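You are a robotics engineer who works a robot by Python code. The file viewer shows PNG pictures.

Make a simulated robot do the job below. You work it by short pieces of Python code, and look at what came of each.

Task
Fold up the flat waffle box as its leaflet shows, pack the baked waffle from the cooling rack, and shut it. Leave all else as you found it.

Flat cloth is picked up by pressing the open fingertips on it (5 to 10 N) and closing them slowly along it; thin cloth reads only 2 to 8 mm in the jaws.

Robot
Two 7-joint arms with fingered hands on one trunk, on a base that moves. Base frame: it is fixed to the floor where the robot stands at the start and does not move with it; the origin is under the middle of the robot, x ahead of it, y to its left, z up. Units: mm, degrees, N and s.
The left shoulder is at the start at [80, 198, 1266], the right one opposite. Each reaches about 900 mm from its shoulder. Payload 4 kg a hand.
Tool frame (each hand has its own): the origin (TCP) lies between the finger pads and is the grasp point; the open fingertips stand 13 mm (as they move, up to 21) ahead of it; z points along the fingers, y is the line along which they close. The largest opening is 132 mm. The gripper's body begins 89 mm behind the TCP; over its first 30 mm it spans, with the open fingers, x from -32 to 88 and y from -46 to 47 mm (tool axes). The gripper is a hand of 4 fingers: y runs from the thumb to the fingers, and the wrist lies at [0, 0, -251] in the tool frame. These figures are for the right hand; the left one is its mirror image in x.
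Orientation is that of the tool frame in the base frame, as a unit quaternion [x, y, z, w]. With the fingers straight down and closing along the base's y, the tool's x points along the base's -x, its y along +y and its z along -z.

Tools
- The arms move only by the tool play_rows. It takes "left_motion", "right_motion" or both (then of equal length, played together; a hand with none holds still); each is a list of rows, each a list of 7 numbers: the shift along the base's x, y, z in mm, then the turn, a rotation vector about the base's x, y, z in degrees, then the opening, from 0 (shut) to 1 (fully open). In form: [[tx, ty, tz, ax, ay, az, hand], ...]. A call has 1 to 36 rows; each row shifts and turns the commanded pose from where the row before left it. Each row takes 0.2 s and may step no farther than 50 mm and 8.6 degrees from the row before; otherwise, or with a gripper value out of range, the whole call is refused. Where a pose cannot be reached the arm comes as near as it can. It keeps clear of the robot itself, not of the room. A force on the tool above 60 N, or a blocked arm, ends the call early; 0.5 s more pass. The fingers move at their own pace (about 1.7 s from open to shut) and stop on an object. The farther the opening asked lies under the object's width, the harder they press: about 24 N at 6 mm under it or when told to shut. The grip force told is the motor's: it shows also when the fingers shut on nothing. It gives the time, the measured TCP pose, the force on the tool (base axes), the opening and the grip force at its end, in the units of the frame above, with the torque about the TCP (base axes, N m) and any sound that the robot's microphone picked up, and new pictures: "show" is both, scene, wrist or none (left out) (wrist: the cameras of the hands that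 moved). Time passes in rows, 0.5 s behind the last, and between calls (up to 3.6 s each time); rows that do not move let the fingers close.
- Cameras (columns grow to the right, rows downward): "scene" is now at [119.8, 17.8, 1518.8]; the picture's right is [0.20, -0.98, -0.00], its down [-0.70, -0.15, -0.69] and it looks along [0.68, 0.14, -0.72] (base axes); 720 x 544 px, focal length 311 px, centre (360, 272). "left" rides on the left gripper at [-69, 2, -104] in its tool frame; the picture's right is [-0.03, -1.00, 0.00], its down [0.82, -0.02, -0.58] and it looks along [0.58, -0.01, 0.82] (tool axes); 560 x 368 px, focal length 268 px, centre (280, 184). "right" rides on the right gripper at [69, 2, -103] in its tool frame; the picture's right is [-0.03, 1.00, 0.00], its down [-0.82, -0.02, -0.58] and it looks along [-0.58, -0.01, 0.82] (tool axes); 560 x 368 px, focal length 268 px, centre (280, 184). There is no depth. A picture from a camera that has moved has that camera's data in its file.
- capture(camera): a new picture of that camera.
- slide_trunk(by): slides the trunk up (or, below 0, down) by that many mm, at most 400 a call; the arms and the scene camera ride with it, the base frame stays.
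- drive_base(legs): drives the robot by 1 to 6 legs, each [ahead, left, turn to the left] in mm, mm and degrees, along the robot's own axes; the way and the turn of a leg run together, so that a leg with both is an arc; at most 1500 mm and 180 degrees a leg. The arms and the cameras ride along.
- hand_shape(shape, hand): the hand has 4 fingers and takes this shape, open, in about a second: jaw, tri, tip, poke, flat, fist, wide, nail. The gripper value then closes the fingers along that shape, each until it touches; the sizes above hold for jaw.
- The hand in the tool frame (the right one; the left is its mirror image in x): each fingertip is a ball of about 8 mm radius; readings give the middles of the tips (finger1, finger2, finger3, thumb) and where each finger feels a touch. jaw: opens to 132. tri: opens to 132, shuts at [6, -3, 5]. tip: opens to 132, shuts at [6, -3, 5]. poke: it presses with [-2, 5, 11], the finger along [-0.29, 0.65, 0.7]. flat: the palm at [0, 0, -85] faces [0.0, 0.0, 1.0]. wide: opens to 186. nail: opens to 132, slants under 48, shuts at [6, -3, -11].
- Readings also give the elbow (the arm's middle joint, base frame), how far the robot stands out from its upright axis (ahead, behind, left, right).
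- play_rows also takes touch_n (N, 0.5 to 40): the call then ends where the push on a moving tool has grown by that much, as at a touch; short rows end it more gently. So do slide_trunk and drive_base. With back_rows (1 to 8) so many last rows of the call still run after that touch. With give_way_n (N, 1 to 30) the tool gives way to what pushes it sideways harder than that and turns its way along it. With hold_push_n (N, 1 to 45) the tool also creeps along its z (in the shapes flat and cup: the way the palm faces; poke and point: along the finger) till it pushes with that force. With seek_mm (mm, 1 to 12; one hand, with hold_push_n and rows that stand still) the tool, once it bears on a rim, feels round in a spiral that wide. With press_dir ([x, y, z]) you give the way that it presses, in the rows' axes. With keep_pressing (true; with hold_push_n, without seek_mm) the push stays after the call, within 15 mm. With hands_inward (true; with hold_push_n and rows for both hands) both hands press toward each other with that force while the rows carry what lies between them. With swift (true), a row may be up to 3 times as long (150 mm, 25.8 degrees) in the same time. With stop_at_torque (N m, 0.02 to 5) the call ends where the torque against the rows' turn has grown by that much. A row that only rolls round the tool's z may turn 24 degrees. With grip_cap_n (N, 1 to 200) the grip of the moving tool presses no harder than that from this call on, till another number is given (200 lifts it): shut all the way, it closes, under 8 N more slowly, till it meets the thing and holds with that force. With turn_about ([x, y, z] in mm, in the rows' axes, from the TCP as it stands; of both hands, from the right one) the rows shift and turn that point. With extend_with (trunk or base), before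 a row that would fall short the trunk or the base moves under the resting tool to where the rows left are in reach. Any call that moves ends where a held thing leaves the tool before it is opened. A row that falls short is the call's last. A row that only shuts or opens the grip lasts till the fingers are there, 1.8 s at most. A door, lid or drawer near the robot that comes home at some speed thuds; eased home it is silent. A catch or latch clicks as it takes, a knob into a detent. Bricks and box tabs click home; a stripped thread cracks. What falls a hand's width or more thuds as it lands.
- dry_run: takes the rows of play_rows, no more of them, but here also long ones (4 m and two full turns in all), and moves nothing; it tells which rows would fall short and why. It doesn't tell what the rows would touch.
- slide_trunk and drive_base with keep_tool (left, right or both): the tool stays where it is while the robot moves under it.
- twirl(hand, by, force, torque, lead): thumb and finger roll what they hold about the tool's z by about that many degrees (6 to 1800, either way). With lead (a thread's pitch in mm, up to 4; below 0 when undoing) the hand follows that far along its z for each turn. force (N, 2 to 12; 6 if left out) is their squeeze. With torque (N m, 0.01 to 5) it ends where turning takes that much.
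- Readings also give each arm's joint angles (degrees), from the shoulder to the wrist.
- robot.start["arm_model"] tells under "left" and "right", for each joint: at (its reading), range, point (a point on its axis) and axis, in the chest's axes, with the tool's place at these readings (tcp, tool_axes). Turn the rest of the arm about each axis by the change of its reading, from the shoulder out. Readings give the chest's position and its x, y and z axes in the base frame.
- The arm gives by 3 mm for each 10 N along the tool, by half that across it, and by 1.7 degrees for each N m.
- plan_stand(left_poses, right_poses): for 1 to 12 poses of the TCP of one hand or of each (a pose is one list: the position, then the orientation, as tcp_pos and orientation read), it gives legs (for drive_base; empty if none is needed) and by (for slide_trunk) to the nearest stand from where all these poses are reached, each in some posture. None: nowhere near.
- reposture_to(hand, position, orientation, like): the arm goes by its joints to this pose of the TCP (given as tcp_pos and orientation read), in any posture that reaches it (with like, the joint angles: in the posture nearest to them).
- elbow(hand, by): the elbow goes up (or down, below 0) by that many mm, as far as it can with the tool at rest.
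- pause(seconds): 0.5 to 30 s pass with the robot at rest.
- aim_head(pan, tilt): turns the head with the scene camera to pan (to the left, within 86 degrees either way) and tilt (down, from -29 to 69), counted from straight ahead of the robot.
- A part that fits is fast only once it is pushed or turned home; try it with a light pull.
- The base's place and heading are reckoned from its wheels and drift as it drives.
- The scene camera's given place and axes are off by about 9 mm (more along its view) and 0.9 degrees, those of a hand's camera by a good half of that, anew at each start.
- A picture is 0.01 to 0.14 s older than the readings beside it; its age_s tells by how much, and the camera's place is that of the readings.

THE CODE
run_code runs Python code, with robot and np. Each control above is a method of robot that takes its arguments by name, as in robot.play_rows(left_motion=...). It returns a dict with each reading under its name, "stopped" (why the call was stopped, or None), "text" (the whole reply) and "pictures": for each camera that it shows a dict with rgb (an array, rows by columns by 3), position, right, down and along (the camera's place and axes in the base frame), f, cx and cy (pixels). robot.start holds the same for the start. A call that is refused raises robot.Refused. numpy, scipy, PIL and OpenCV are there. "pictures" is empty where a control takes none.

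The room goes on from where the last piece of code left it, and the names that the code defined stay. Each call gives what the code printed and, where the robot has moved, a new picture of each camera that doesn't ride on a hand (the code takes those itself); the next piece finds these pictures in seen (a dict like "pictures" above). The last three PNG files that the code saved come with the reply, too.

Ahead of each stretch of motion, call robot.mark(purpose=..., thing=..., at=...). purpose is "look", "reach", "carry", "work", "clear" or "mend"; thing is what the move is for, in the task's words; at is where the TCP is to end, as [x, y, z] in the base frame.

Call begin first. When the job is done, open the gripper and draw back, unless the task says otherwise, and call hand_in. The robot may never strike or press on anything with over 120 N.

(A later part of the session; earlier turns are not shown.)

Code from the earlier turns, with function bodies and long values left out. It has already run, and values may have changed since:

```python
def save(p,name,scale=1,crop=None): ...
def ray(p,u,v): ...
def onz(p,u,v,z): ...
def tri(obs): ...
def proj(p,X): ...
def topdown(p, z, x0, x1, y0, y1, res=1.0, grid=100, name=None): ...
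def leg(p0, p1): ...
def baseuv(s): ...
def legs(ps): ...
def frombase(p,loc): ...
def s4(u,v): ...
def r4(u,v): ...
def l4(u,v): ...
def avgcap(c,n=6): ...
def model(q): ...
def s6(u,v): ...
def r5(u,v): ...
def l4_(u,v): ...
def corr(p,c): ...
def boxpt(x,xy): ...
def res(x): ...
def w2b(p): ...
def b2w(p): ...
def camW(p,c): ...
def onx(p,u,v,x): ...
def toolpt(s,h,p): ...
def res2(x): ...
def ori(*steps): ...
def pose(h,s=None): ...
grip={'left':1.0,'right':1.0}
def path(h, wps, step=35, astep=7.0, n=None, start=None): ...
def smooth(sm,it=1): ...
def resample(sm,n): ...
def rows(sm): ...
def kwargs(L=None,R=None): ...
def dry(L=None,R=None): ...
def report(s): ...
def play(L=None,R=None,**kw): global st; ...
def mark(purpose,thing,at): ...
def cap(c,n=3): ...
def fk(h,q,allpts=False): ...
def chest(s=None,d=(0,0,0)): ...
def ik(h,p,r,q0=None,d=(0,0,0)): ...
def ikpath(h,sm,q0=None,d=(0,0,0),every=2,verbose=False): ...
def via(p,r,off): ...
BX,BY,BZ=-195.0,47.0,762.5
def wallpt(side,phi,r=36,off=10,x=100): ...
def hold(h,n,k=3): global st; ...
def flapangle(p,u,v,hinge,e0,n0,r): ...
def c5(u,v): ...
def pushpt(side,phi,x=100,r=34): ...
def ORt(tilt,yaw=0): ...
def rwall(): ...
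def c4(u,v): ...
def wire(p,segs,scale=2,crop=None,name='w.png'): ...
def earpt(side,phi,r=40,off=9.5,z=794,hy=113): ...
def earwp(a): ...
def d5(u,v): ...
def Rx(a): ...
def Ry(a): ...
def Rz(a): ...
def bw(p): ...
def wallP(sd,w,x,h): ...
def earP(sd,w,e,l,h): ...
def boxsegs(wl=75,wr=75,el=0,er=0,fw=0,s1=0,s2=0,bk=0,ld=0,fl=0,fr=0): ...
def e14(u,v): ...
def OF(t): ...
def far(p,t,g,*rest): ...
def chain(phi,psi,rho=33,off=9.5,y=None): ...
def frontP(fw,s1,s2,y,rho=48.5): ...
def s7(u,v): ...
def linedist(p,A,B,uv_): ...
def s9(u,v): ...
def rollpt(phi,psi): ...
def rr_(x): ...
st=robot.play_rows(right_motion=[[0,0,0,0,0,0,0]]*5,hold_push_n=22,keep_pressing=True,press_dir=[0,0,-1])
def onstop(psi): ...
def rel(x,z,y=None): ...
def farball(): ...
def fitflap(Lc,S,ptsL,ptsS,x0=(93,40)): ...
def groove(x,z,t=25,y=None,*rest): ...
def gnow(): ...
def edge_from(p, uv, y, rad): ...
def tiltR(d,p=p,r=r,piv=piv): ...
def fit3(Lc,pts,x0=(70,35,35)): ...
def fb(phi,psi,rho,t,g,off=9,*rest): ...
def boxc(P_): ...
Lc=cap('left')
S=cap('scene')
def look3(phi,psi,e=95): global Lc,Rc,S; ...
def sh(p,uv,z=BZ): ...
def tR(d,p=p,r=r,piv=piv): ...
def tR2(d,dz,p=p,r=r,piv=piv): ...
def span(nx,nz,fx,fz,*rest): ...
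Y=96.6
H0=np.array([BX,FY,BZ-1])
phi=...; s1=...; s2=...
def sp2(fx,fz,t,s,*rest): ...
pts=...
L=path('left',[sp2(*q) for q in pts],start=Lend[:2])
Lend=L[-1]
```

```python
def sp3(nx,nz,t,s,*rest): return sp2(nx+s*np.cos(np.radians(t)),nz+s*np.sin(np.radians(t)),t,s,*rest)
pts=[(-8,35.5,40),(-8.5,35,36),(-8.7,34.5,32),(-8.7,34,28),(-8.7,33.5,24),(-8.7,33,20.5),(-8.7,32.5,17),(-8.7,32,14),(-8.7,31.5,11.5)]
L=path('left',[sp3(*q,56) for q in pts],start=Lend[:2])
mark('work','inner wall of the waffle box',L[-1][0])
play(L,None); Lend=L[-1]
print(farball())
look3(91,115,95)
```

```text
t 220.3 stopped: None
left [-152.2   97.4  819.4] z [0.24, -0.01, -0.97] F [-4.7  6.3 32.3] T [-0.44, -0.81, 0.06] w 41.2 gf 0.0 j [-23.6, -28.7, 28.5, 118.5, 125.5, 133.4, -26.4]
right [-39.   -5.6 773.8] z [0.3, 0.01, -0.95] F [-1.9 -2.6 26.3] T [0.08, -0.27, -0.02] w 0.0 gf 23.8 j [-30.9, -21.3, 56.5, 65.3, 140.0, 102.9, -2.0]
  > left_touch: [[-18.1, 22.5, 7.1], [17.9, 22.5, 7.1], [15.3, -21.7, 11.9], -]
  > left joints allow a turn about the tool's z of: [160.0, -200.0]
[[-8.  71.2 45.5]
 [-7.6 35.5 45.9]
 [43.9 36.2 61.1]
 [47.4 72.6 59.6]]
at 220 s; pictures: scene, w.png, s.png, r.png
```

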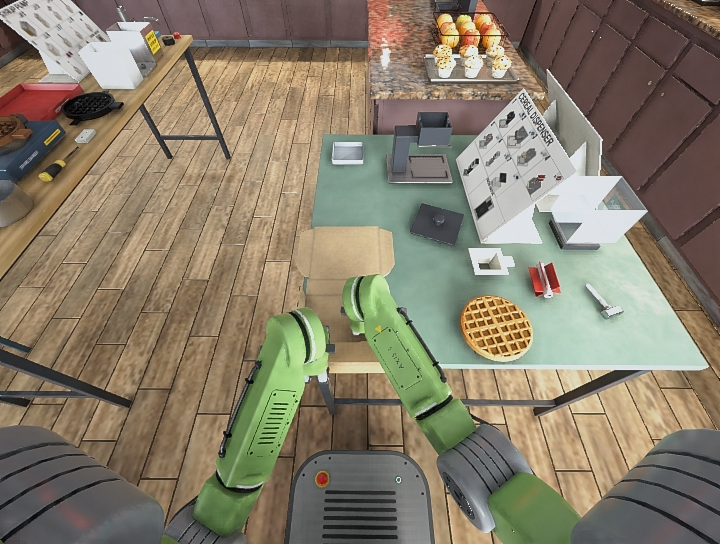

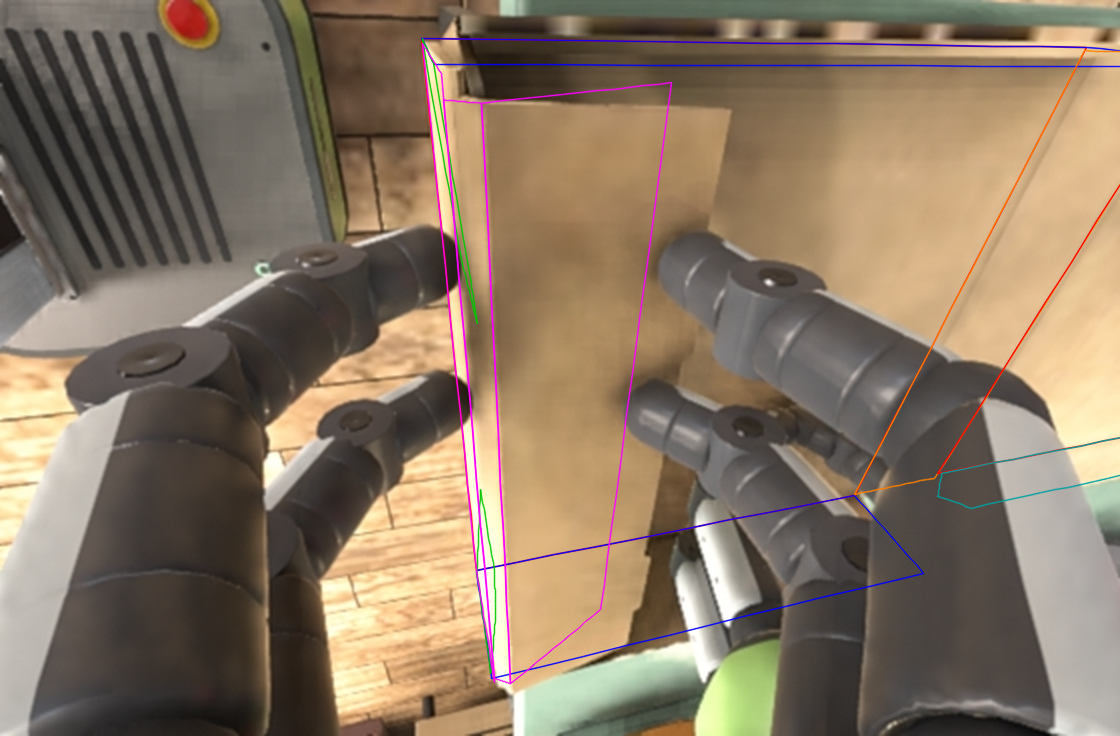

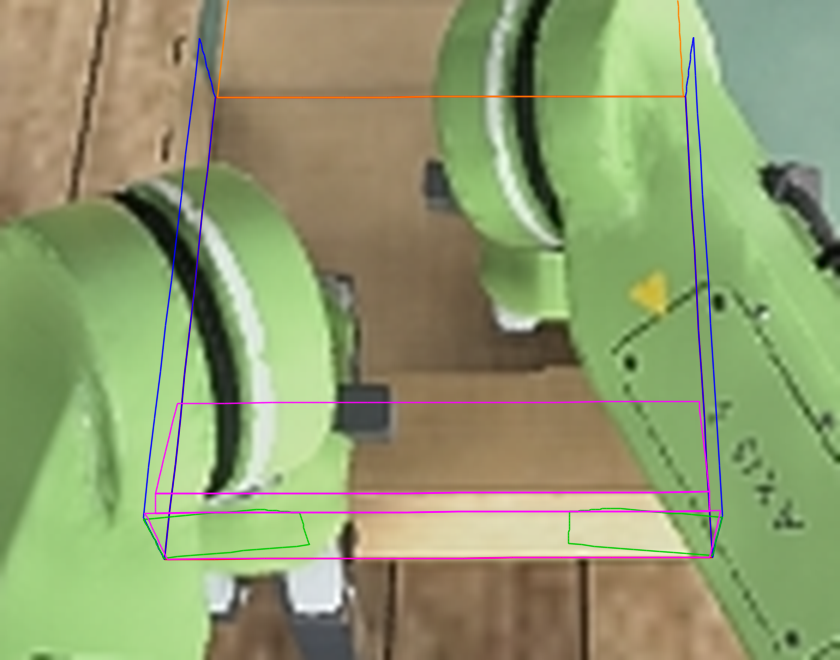

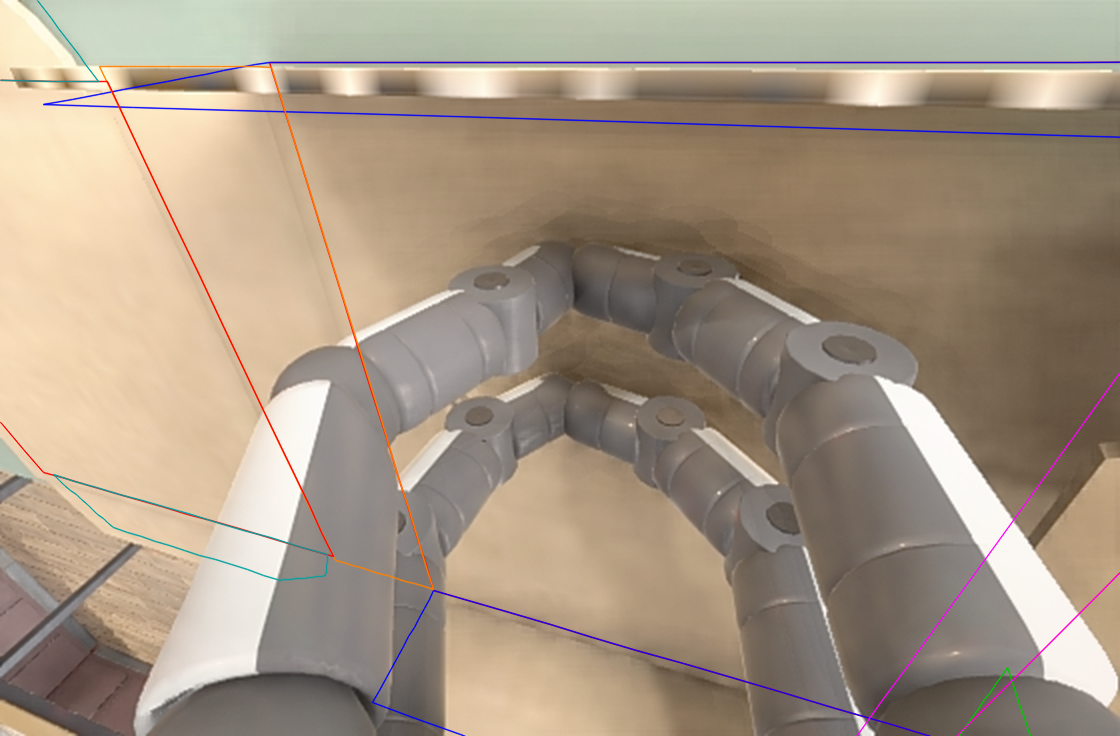

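```python
Lc=cap('left',6)
a=Lc['rgb'].astype(float)
save(np.clip(255*(a/255)**0.75,0,255),'l.png',12,(200,0,280,75))
for z in (48,50,52):
    print(z,[sh(Lc,uv,BZ-1+z).tolist() for uv in [(229,8),(231,17),(230,32),(222,33),(240,48),(364,54)]])
print(Lc['position']-H0)
```

```text
48 [[4.7, 114.8, 48.0], [5.2, 112.2, 48.0], [4.5, 107.8, 48.0], [1.8, 107.5, 48.0], [7.6, 102.8, 48.0], [57.4, 100.3, 48.0]]
50 [[4.5, 114.8, 50.0], [5.0, 112.4, 50.0], [4.3, 108.1, 50.0], [1.6, 107.8, 50.0], [7.4, 103.2, 50.0], [56.3, 100.6, 50.0]]
52 [[4.3, 114.9, 52.0], [4.8, 112.5, 52.0], [4.1, 108.3, 52.0], [1.5, 108.0, 52.0], [7.2, 103.5, 52.0], [55.1, 101.0, 52.0]]
[ -5.4  89.8 154.3]
at 220 s; pictures: l.png
```

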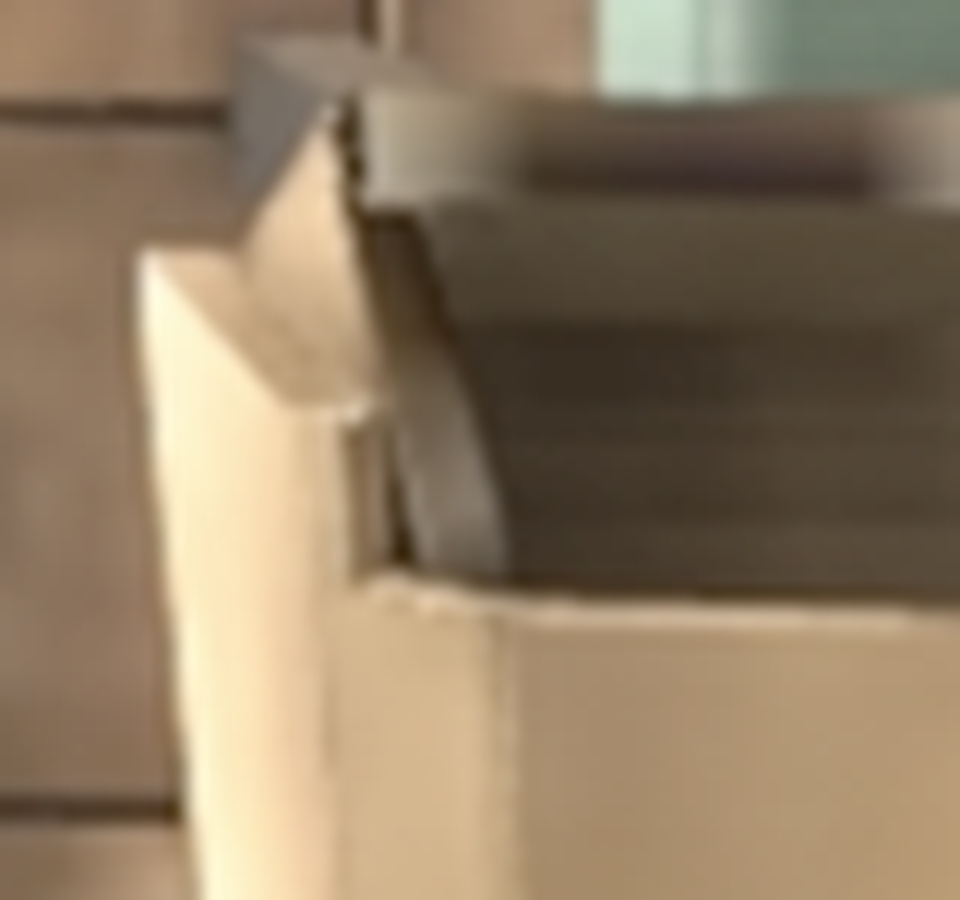

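```python
pts=[(45.5,49),(44.5,55),(43,59),(41.5,59.5),(40,59),(39.5,57.5),(39.5,55),(39.7,52),(39.7,49),(39.5,46),(39,43)]
L=path('left',[sp2(x,z,11.5,56) for x,z in pts],start=Lend[:2])
mark('work','inner wall of the waffle box',L[-1][0])
play(L,None); Lend=L[-1]
print(farball())
look3(87,118,95)
```

```text
t 223.0 stopped: None
left [-160.9   97.9  808.3] z [0.21, 0.0, -0.98] F [0.4 0.1 8.3] T [0.02, -0.2, 0.0] w 34.5 gf 0.8 j [-24.5, -29.3, 27.9, 117.9, 125.0, 133.9, -26.1]
right [-39.8  -5.4 773. ] z [0.3, 0.01, -0.95] F [-3.9 -3.  26.8] T [0.08, -0.24, 0.05] w 0.0 gf 24.0 j [-31.0, -21.6, 56.8, 65.5, 139.8, 103.2, -2.0]
  > left_touch: [-, -, [18.9, -24.7, 13.1], [-17.4, -20.0, 9.0]]
  > left joints allow a turn about the tool's z of: [160.0, -200.0]
[[-10.4  70.9  36.7]
 [-10.5  35.8  36.7]
 [ 37.1  35.9  48.9]
 [ 35.   72.2  46.9]]
at 223 s; pictures: scene, w.png, s.png, r.png
```

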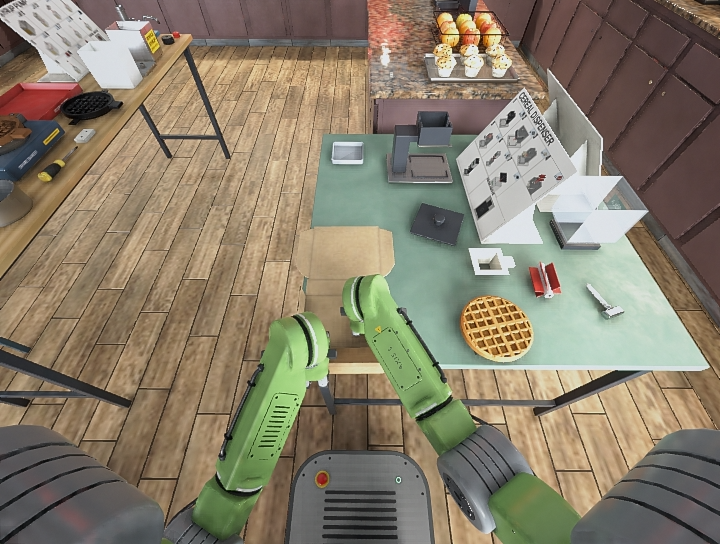

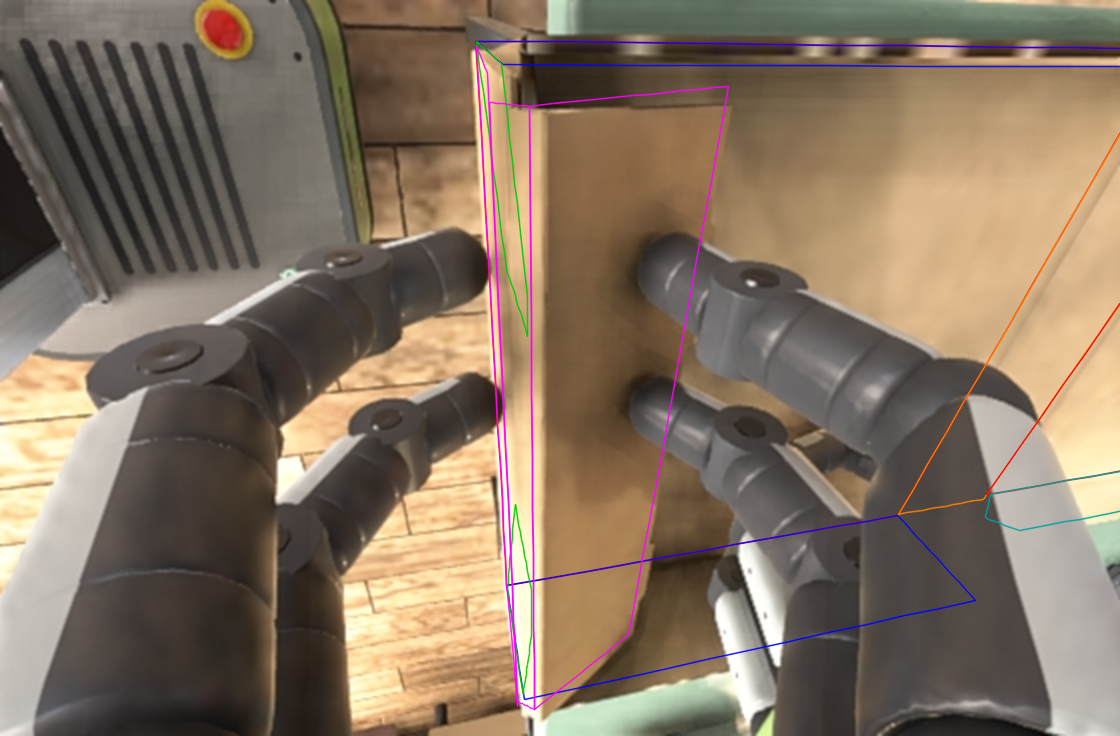

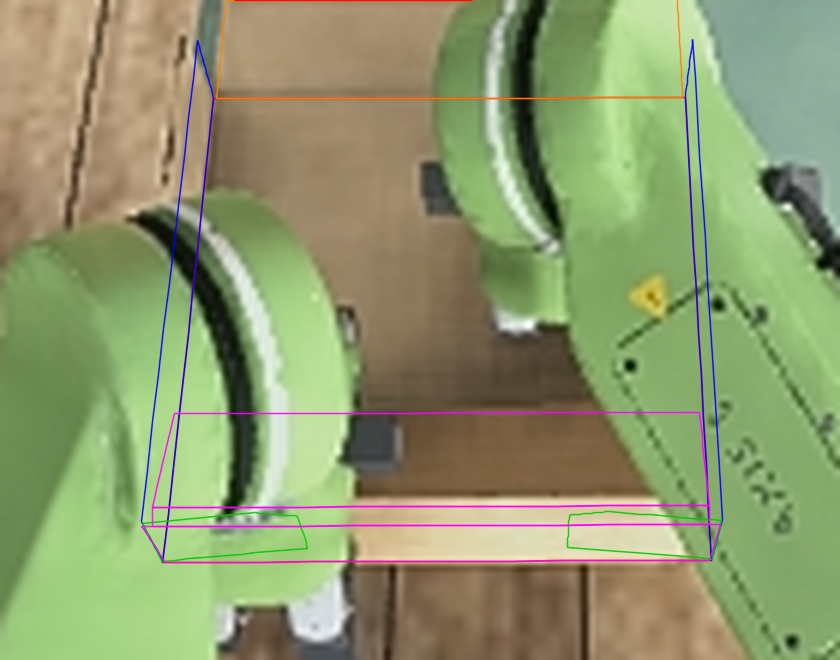

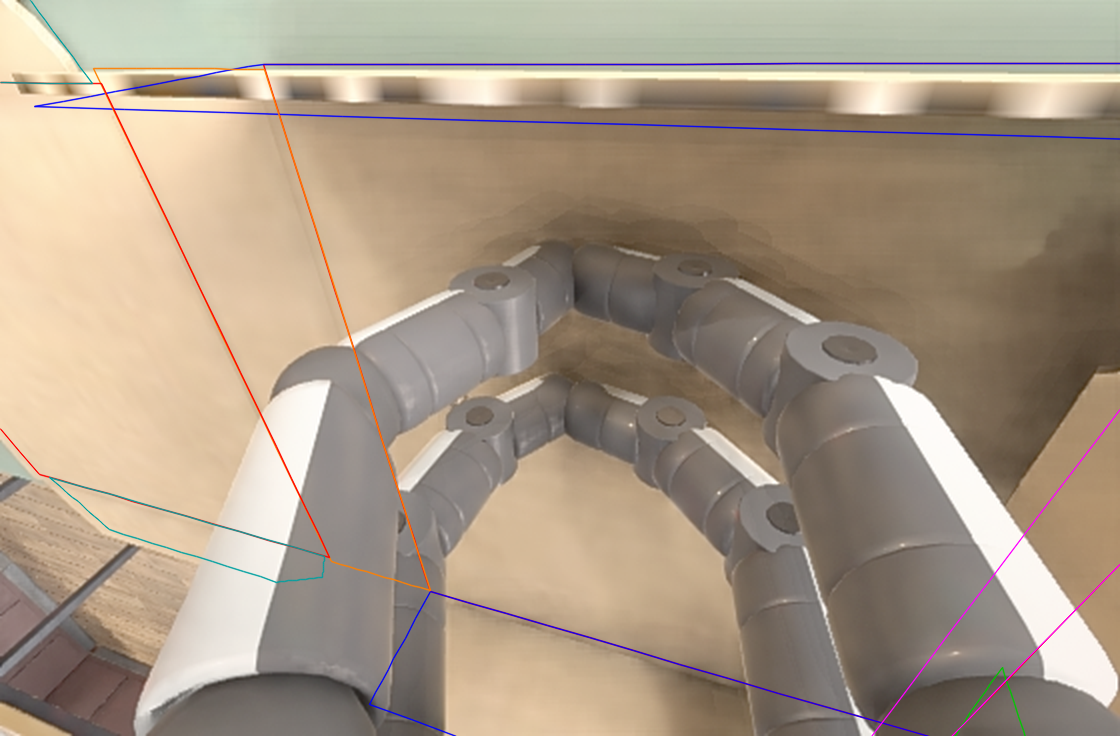

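```python
def sp4(nx,fx,fz,t,*rest): return sp2(fx,fz,t,(fx-nx)/np.cos(np.radians(t)),*rest)
pts=[(-12,38,40,10.3),(-10.5,36,36.5,9),(-9.5,34,33,7.5),(-9,31.5,30,6.3),(-8.5,28.5,27.5,5.2),(-8.5,25,25.5,4.3),(-8.2,21.5,24,3.6),(-8,18,22.8,3.2),(-7,15,22,3),(-5.5,12,21.5,3),(-5.5,12,21.5,3),(-5.5,12,21.5,3)]
L=path('left',[sp4(*q) for q in pts],start=Lend[:2])
print([round(float(a[2]),2) for a in L])
mark('work','inner wall of the waffle box',L[-1][0])
play(L,None); Lend=L[-1]
print(farball())
look3(90,180,90)
```

```text
[0.3, 0.26, 0.24, 0.21, 0.19, 0.16, 0.13, 0.1, 0.08, 0.05, 0.01, 0.01, 0.01]
t 225.5 stopped: None
left [-161.    97.1  803.7] z [0.1, 0.0, -0.99] F [ 9.1  1.1 31.1] T [0.06, -0.78, 0.03] w 35.0 gf 4.6 j [-22.1, -27.5, 32.9, 110.6, 120.6, 143.8, -34.8]
right [-39.9  -5.4 773. ] z [0.3, 0.01, -0.95] F [-3.5 -1.3 26.2] T [0.09, -0.22, 0.08] w 0.0 gf 24.0 j [-31.1, -21.5, 56.7, 65.5, 139.9, 103.1, -2.0]
  > left_mean force: [1.0, 8.44, 32.3]
  > left_touch: [[-18.5, 12.0, 5.1], [18.5, 10.8, 4.0], [19.6, -25.8, 10.8], [-18.4, -20.6, 8.4]]
  > right_mean force: [0.38, -3.47, 26.74]
  > left joints allow a turn about the tool's z of: [150.0, -210.0]
[[-7.7 70.9 36.5]
 [-7.2 35.7 36.9]
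 [37.3 34.7 41.7]
 [34.8 71.7 41.2]]
at 226 s; pictures: scene, w.png, s.png, r.png
```

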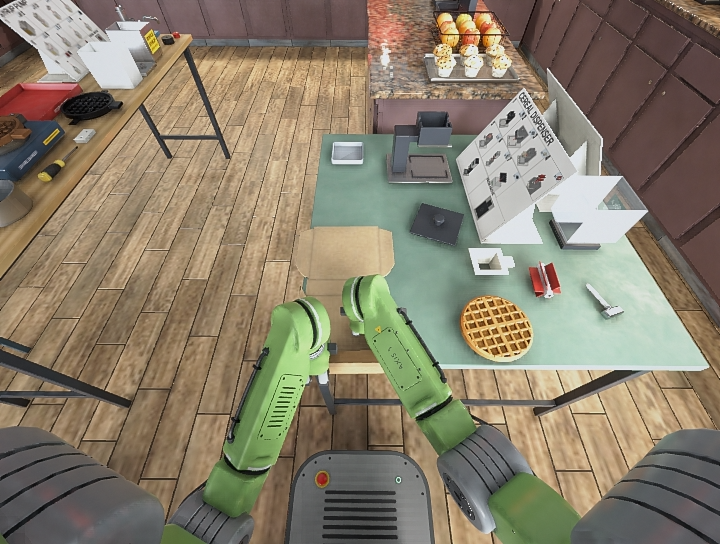

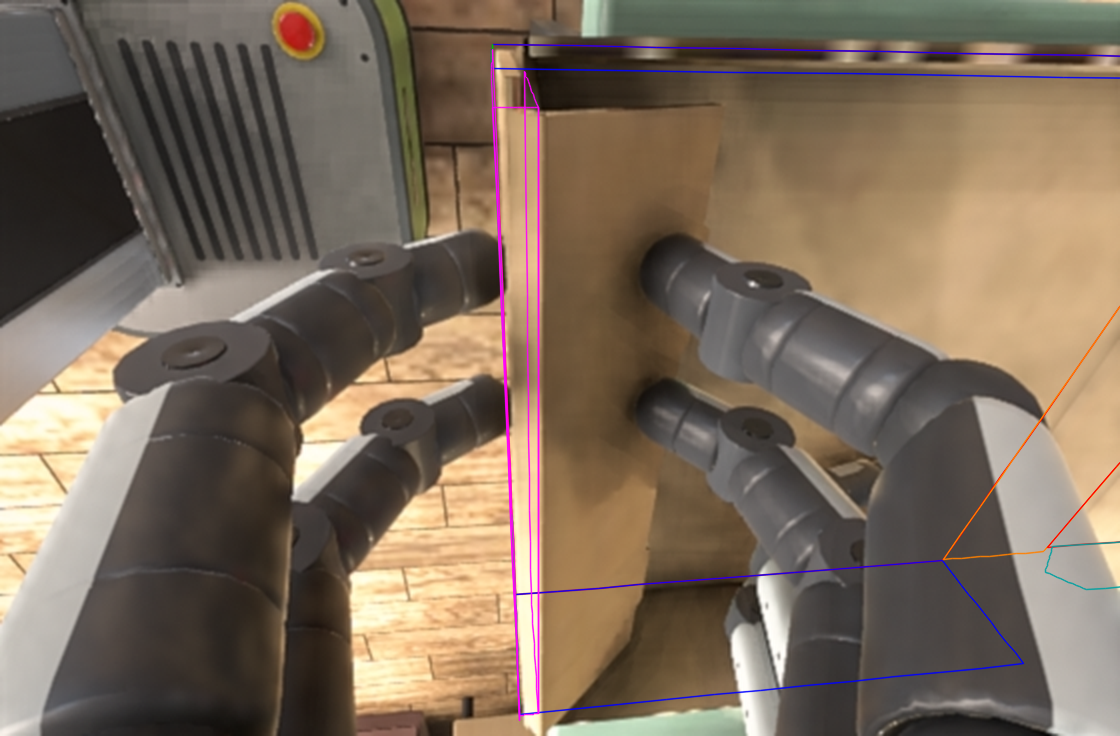

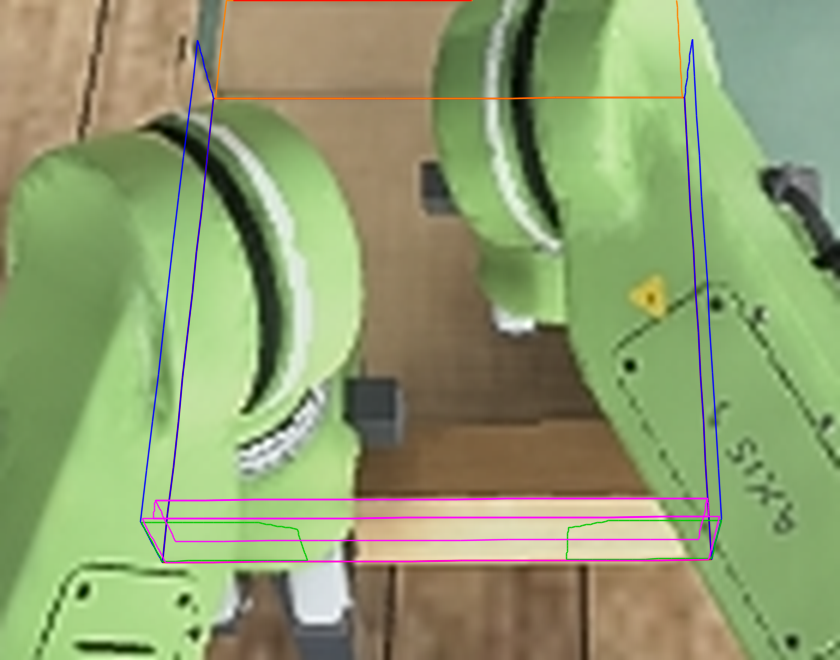

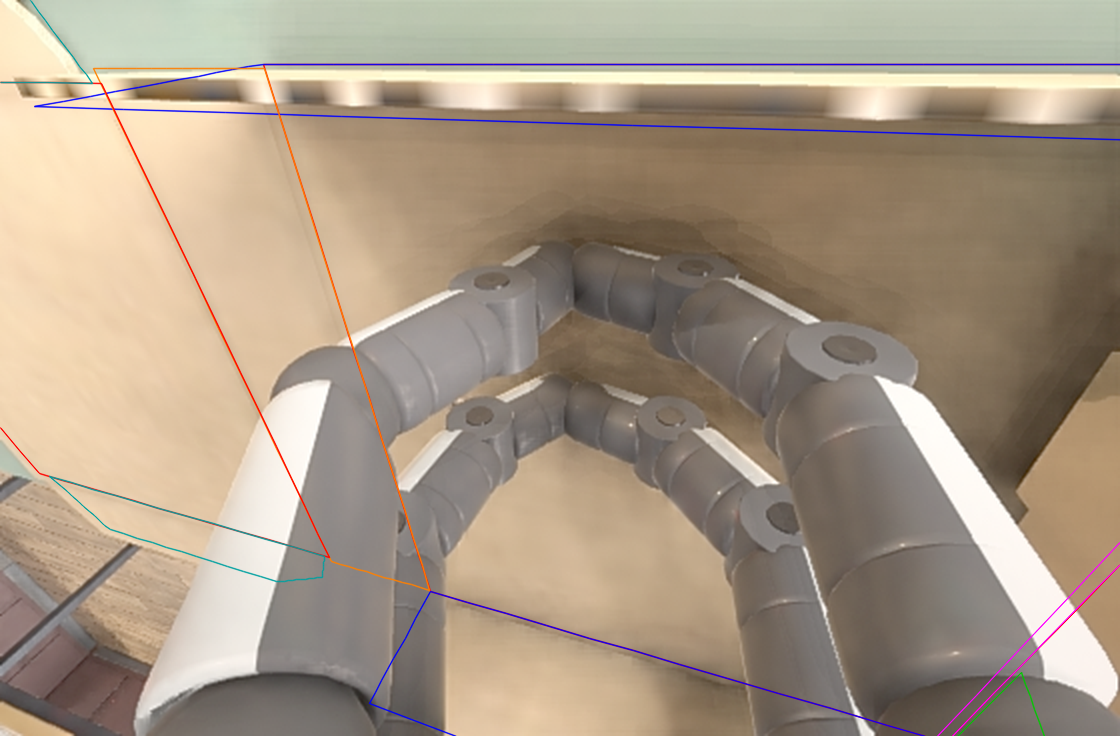

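```python
p0=Lend[0]; r0=Lend[1]
wps=[(p0+[-0.5,0,5],r0,0.0),(p0+[-1,0,10],r0,0.0),(p0+[-1.5,0,14],r0,0.0),(p0+[-1.5,0,14],r0,0.0,10,4)]
L=path('left',wps,start=Lend[:2])
mark('work','inner wall of the waffle box',L[-1][0])
play(L,None); Lend=L[-1]
print(farball(),st['left_fingertips'])
look3(90,140,90)
```

```text
t 227.0 stopped: None
left [-166.3   97.1  807.4] z [0.07, 0.01, -1.0] F [10.   1.4  7.5] T [0.02, -0.25, -0.02] w 33.5 gf 5.0 j [-22.2, -28.6, 35.5, 109.3, 118.1, 147.6, -37.6]
right [-39.7  -5.4 773.1] z [0.3, 0.01, -0.96] F [-5.9 -3.  27.5] T [0.06, -0.2, 0.07] w 0.0 gf 23.8 j [-31.1, -21.7, 56.9, 65.6, 139.8, 103.4, -2.1]
  > left_mean force: [1.65, 8.98, 7.35]
  > left_touch: [-, [17.2, 7.8, 3.8], [19.2, -27.6, 13.6], [-17.7, -22.1, 9.3]]
  > right_mean force: [0.75, -7.12, 27.89]
  > left joints allow a turn about the tool's z of: [150.0, -220.0]
[[-11.4  71.4  41.4]
 [-10.7  34.6  41.5]
 [ 34.   35.3  42.3]
 [ 30.6  72.5  42.1]] [[-18.3, 16.8, 3.4], [18.5, 16.2, 3.1], [17.9, -28.5, 5.6], [-19.3, -25.1, 5.8]]
at 227 s; pictures: scene, w.png, s.png, r.png
```

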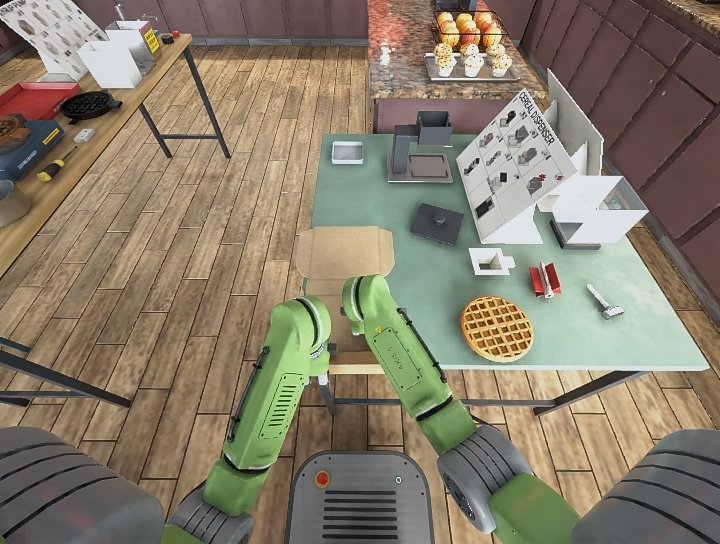

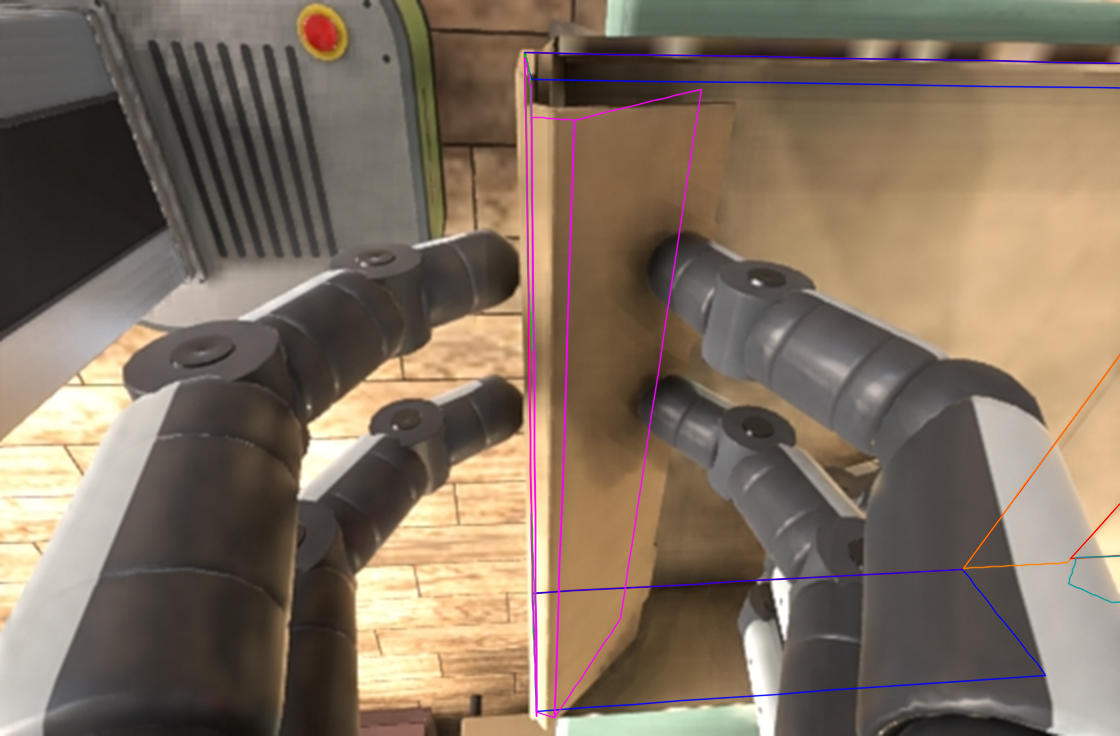

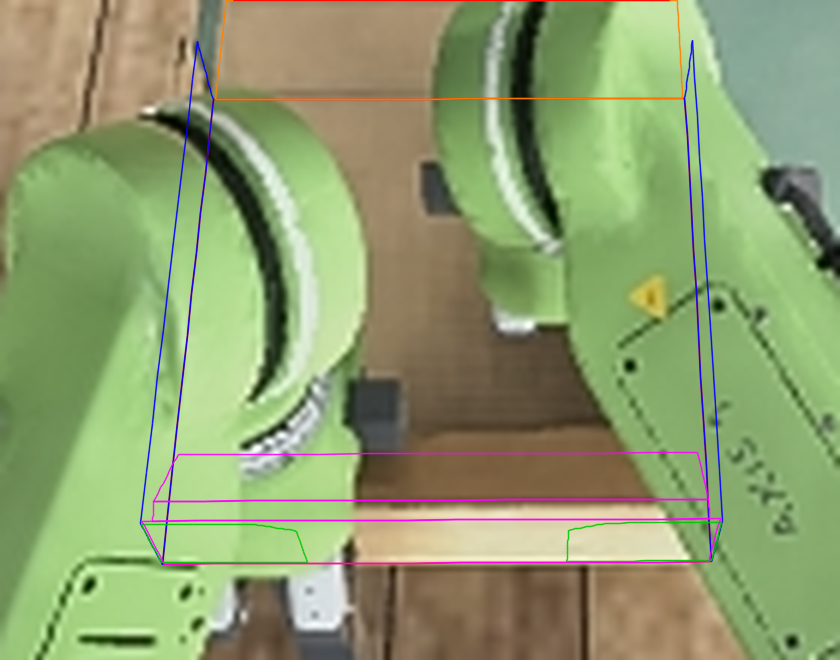

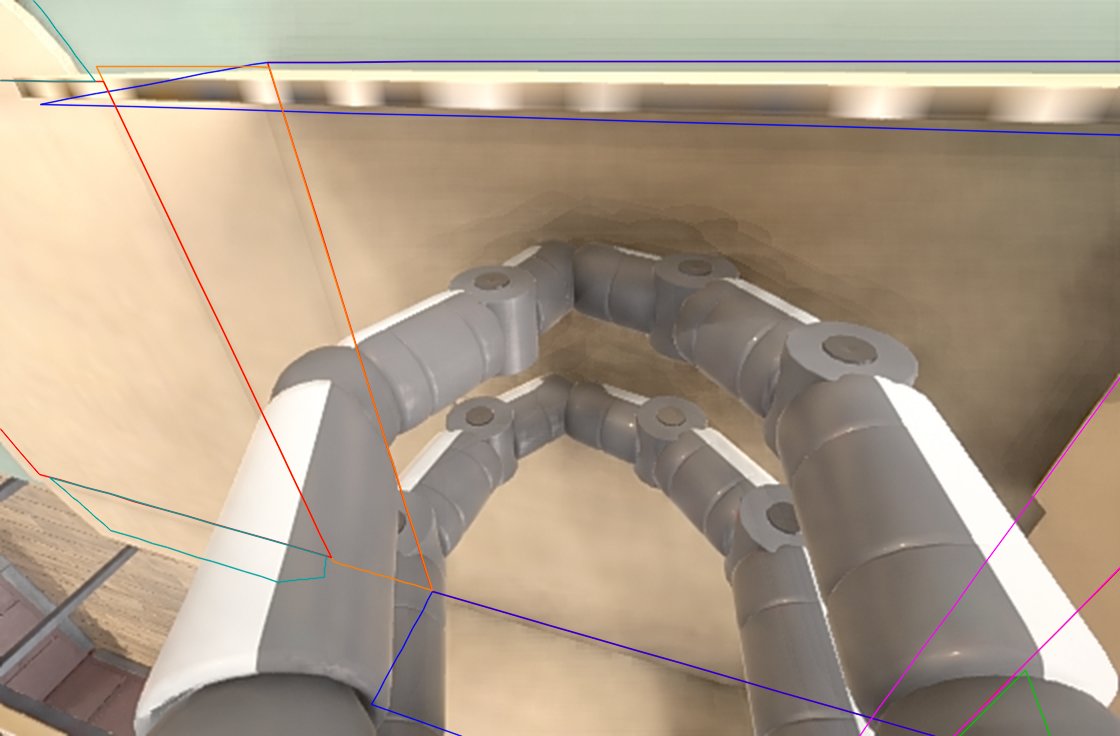

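```python
p0=Lend[0]; r0=Lend[1]
L=path('left',[(p0+[-3,0,-8],r0,0.0,2),(p0+[-3,0,-8],r0,0.0,2,2)],start=Lend[:2])
mark('work','inner wall of the waffle box',L[-1][0])
play(L,None); Lend=L[-1]
print(farball(),st['left_fingertips'])
look3(88,140,90)
a=Lc['rgb'].astype(float)
save(np.clip(255*(a/255)**0.6,0,255),'s.png',8,(240,0,380,110))
```

```text
t 228.5 stopped: None
left [-166.9   96.7  802.9] z [0.09, 0.0, -1.0] F [11.5  2.6 19. ] T [0.1, -0.57, 0.04] w 33.5 gf 4.9 j [-22.5, -28.4, 33.6, 110.7, 119.7, 145.2, -35.4]
right [-39.8  -5.3 773. ] z [0.3, 0.01, -0.96] F [-5.3 -2.1 27.8] T [0.06, -0.21, 0.01] w 0.0 gf 24.0 j [-31.1, -21.7, 56.8, 65.6, 139.8, 103.3, -2.1]
  > left_mean force: [0.61, 11.98, 19.28]
  > left_touch: [-, [17.9, 7.8, 4.0], [18.9, -25.7, 12.6], [-18.5, -21.0, 8.8]]
  > right_mean force: [0.78, -6.15, 28.14]
  > left joints allow a turn about the tool's z of: [150.0, -220.0]
[[-11.   70.3  37.3]
 [-10.1  34.5  38. ]
 [ 31.6  34.6  39.8]
 [ 29.5  71.3  39. ]] [[-17.6, 15.8, 2.8], [18.2, 15.0, 2.1], [18.2, -26.7, 3.9], [-18.5, -24.7, 4.6]]
at 229 s; pictures: scene, w.png, r.png, s.png
```

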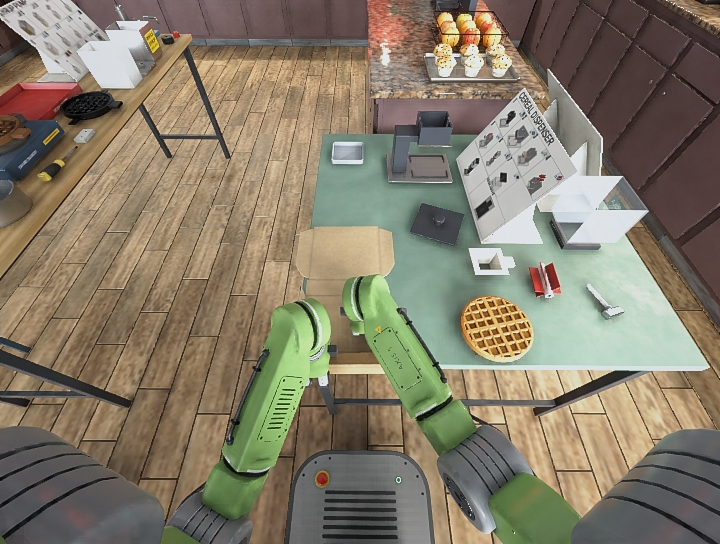

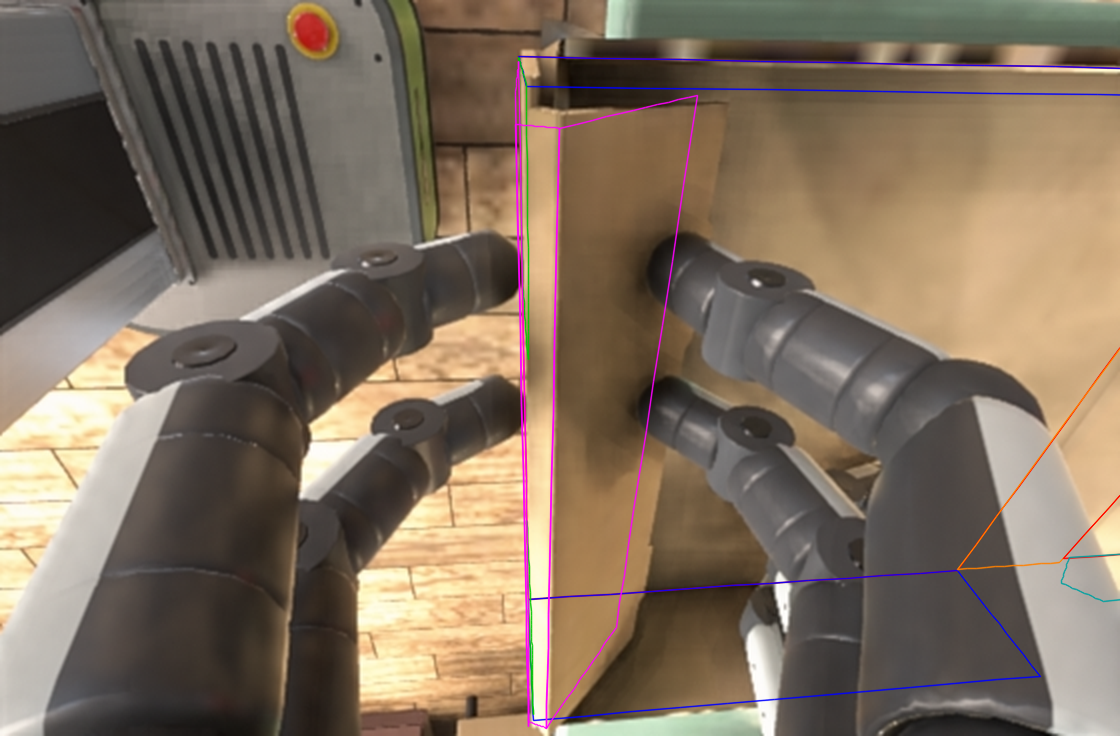

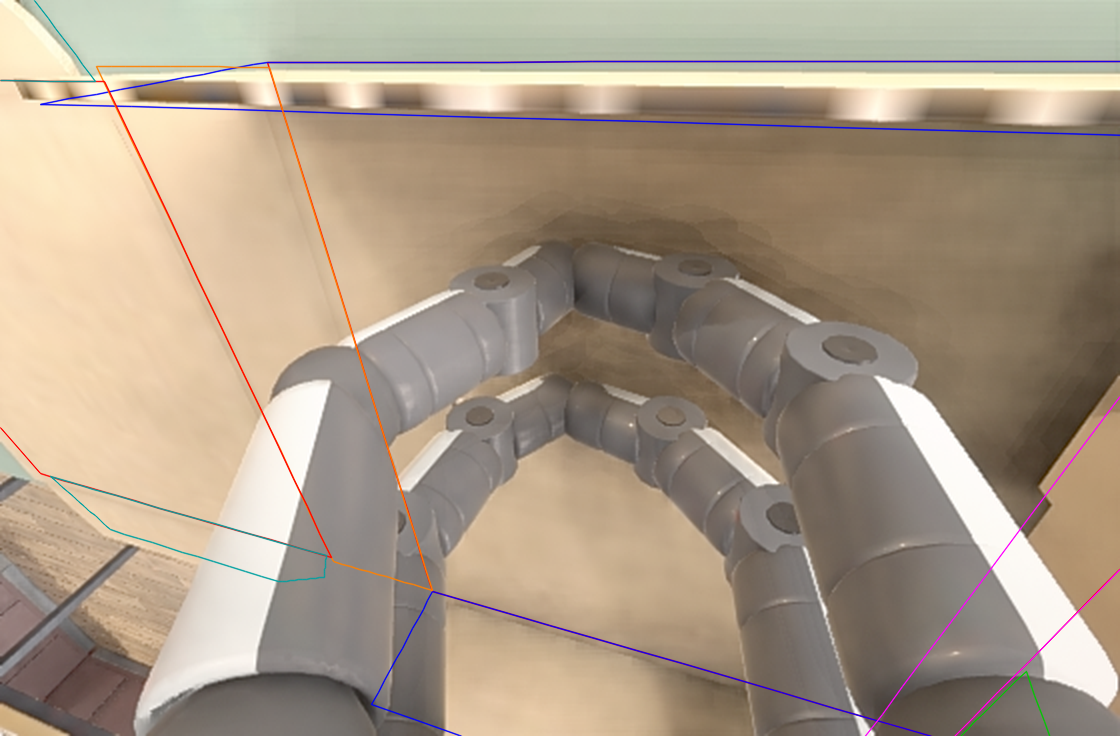

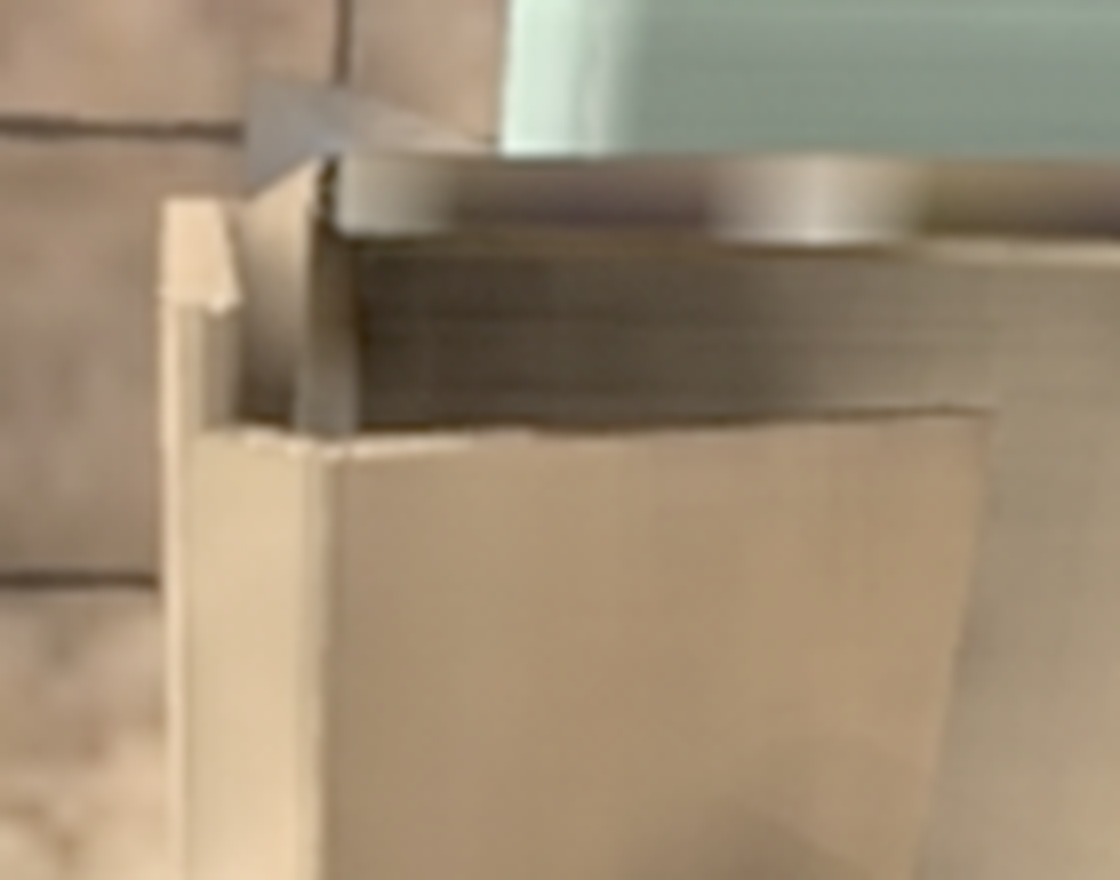

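```python
pts=[(26.5,37,4,.28),(25.5,44,5,.35),(23,51,6,.42),(20,56,7,.45),(18,59,8,.45),(17,59,8,.45),(16.5,56,8,.45),(16,52.5,8,.45),(15.5,49,8,.45),(15,45.5,8,.45),(15,42,8,.45)]
grip['left']=0.25
L=path('left',[far(rel(x,z,Y),t,g) for x,z,t,g in pts],start=Lend[:2])
mark('work','top of the inner wall',L[-1][0])
play(L,None); Lend=L[-1]
print(farball(),st['left_fingertips'])
def look4(phi,psi):
    look3(phi,psi,90)
    c=proj(Lc,bw([3,105,52])); x0=int(c[0])-40; 
    a=Lc['rgb'].astype(float)
    save(np.clip(255*(a/255)**0.6,0,255),'s.png',8,(max(0,x0),0,x0+140,110))
look4(90,140)
```

```text
t 231.1 stopped: None
left [-191.9   96.9  807.2] z [0.15, 0.01, -0.99] F [ 5.8 -1.2  6.2] T [0.05, -0.23, 0.0] w 57.7 gf 5.1 j [-26.6, -34.3, 31.8, 118.1, 122.5, 138.7, -27.4]
right [-39.7  -5.3 773. ] z [0.3, 0.01, -0.96] F [-5.9 -1.8 28.3] T [0.05, -0.26, -0.02] w 0.0 gf 23.2 j [-31.1, -21.7, 56.8, 65.6, 139.8, 103.3, -2.1]
  > left_touch: [-, -, [18.4, -35.9, 7.6], [-17.7, -34.4, 7.6]]
  > left joints allow a turn about the tool's z of: [160.0, -210.0]
[[-47.   71.2  36.2]
 [-48.4  35.4  37.1]
 [ 21.6  34.6  46.7]
 [ 19.3  71.3  47.2]] [[-18.2, 27.8, 5.5], [17.6, 28.9, 4.2], [18.2, -41.7, 5.2], [-18.5, -39.4, 4.6]]
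at 231 s; pictures: scene, w.png, r.png, s.png
```

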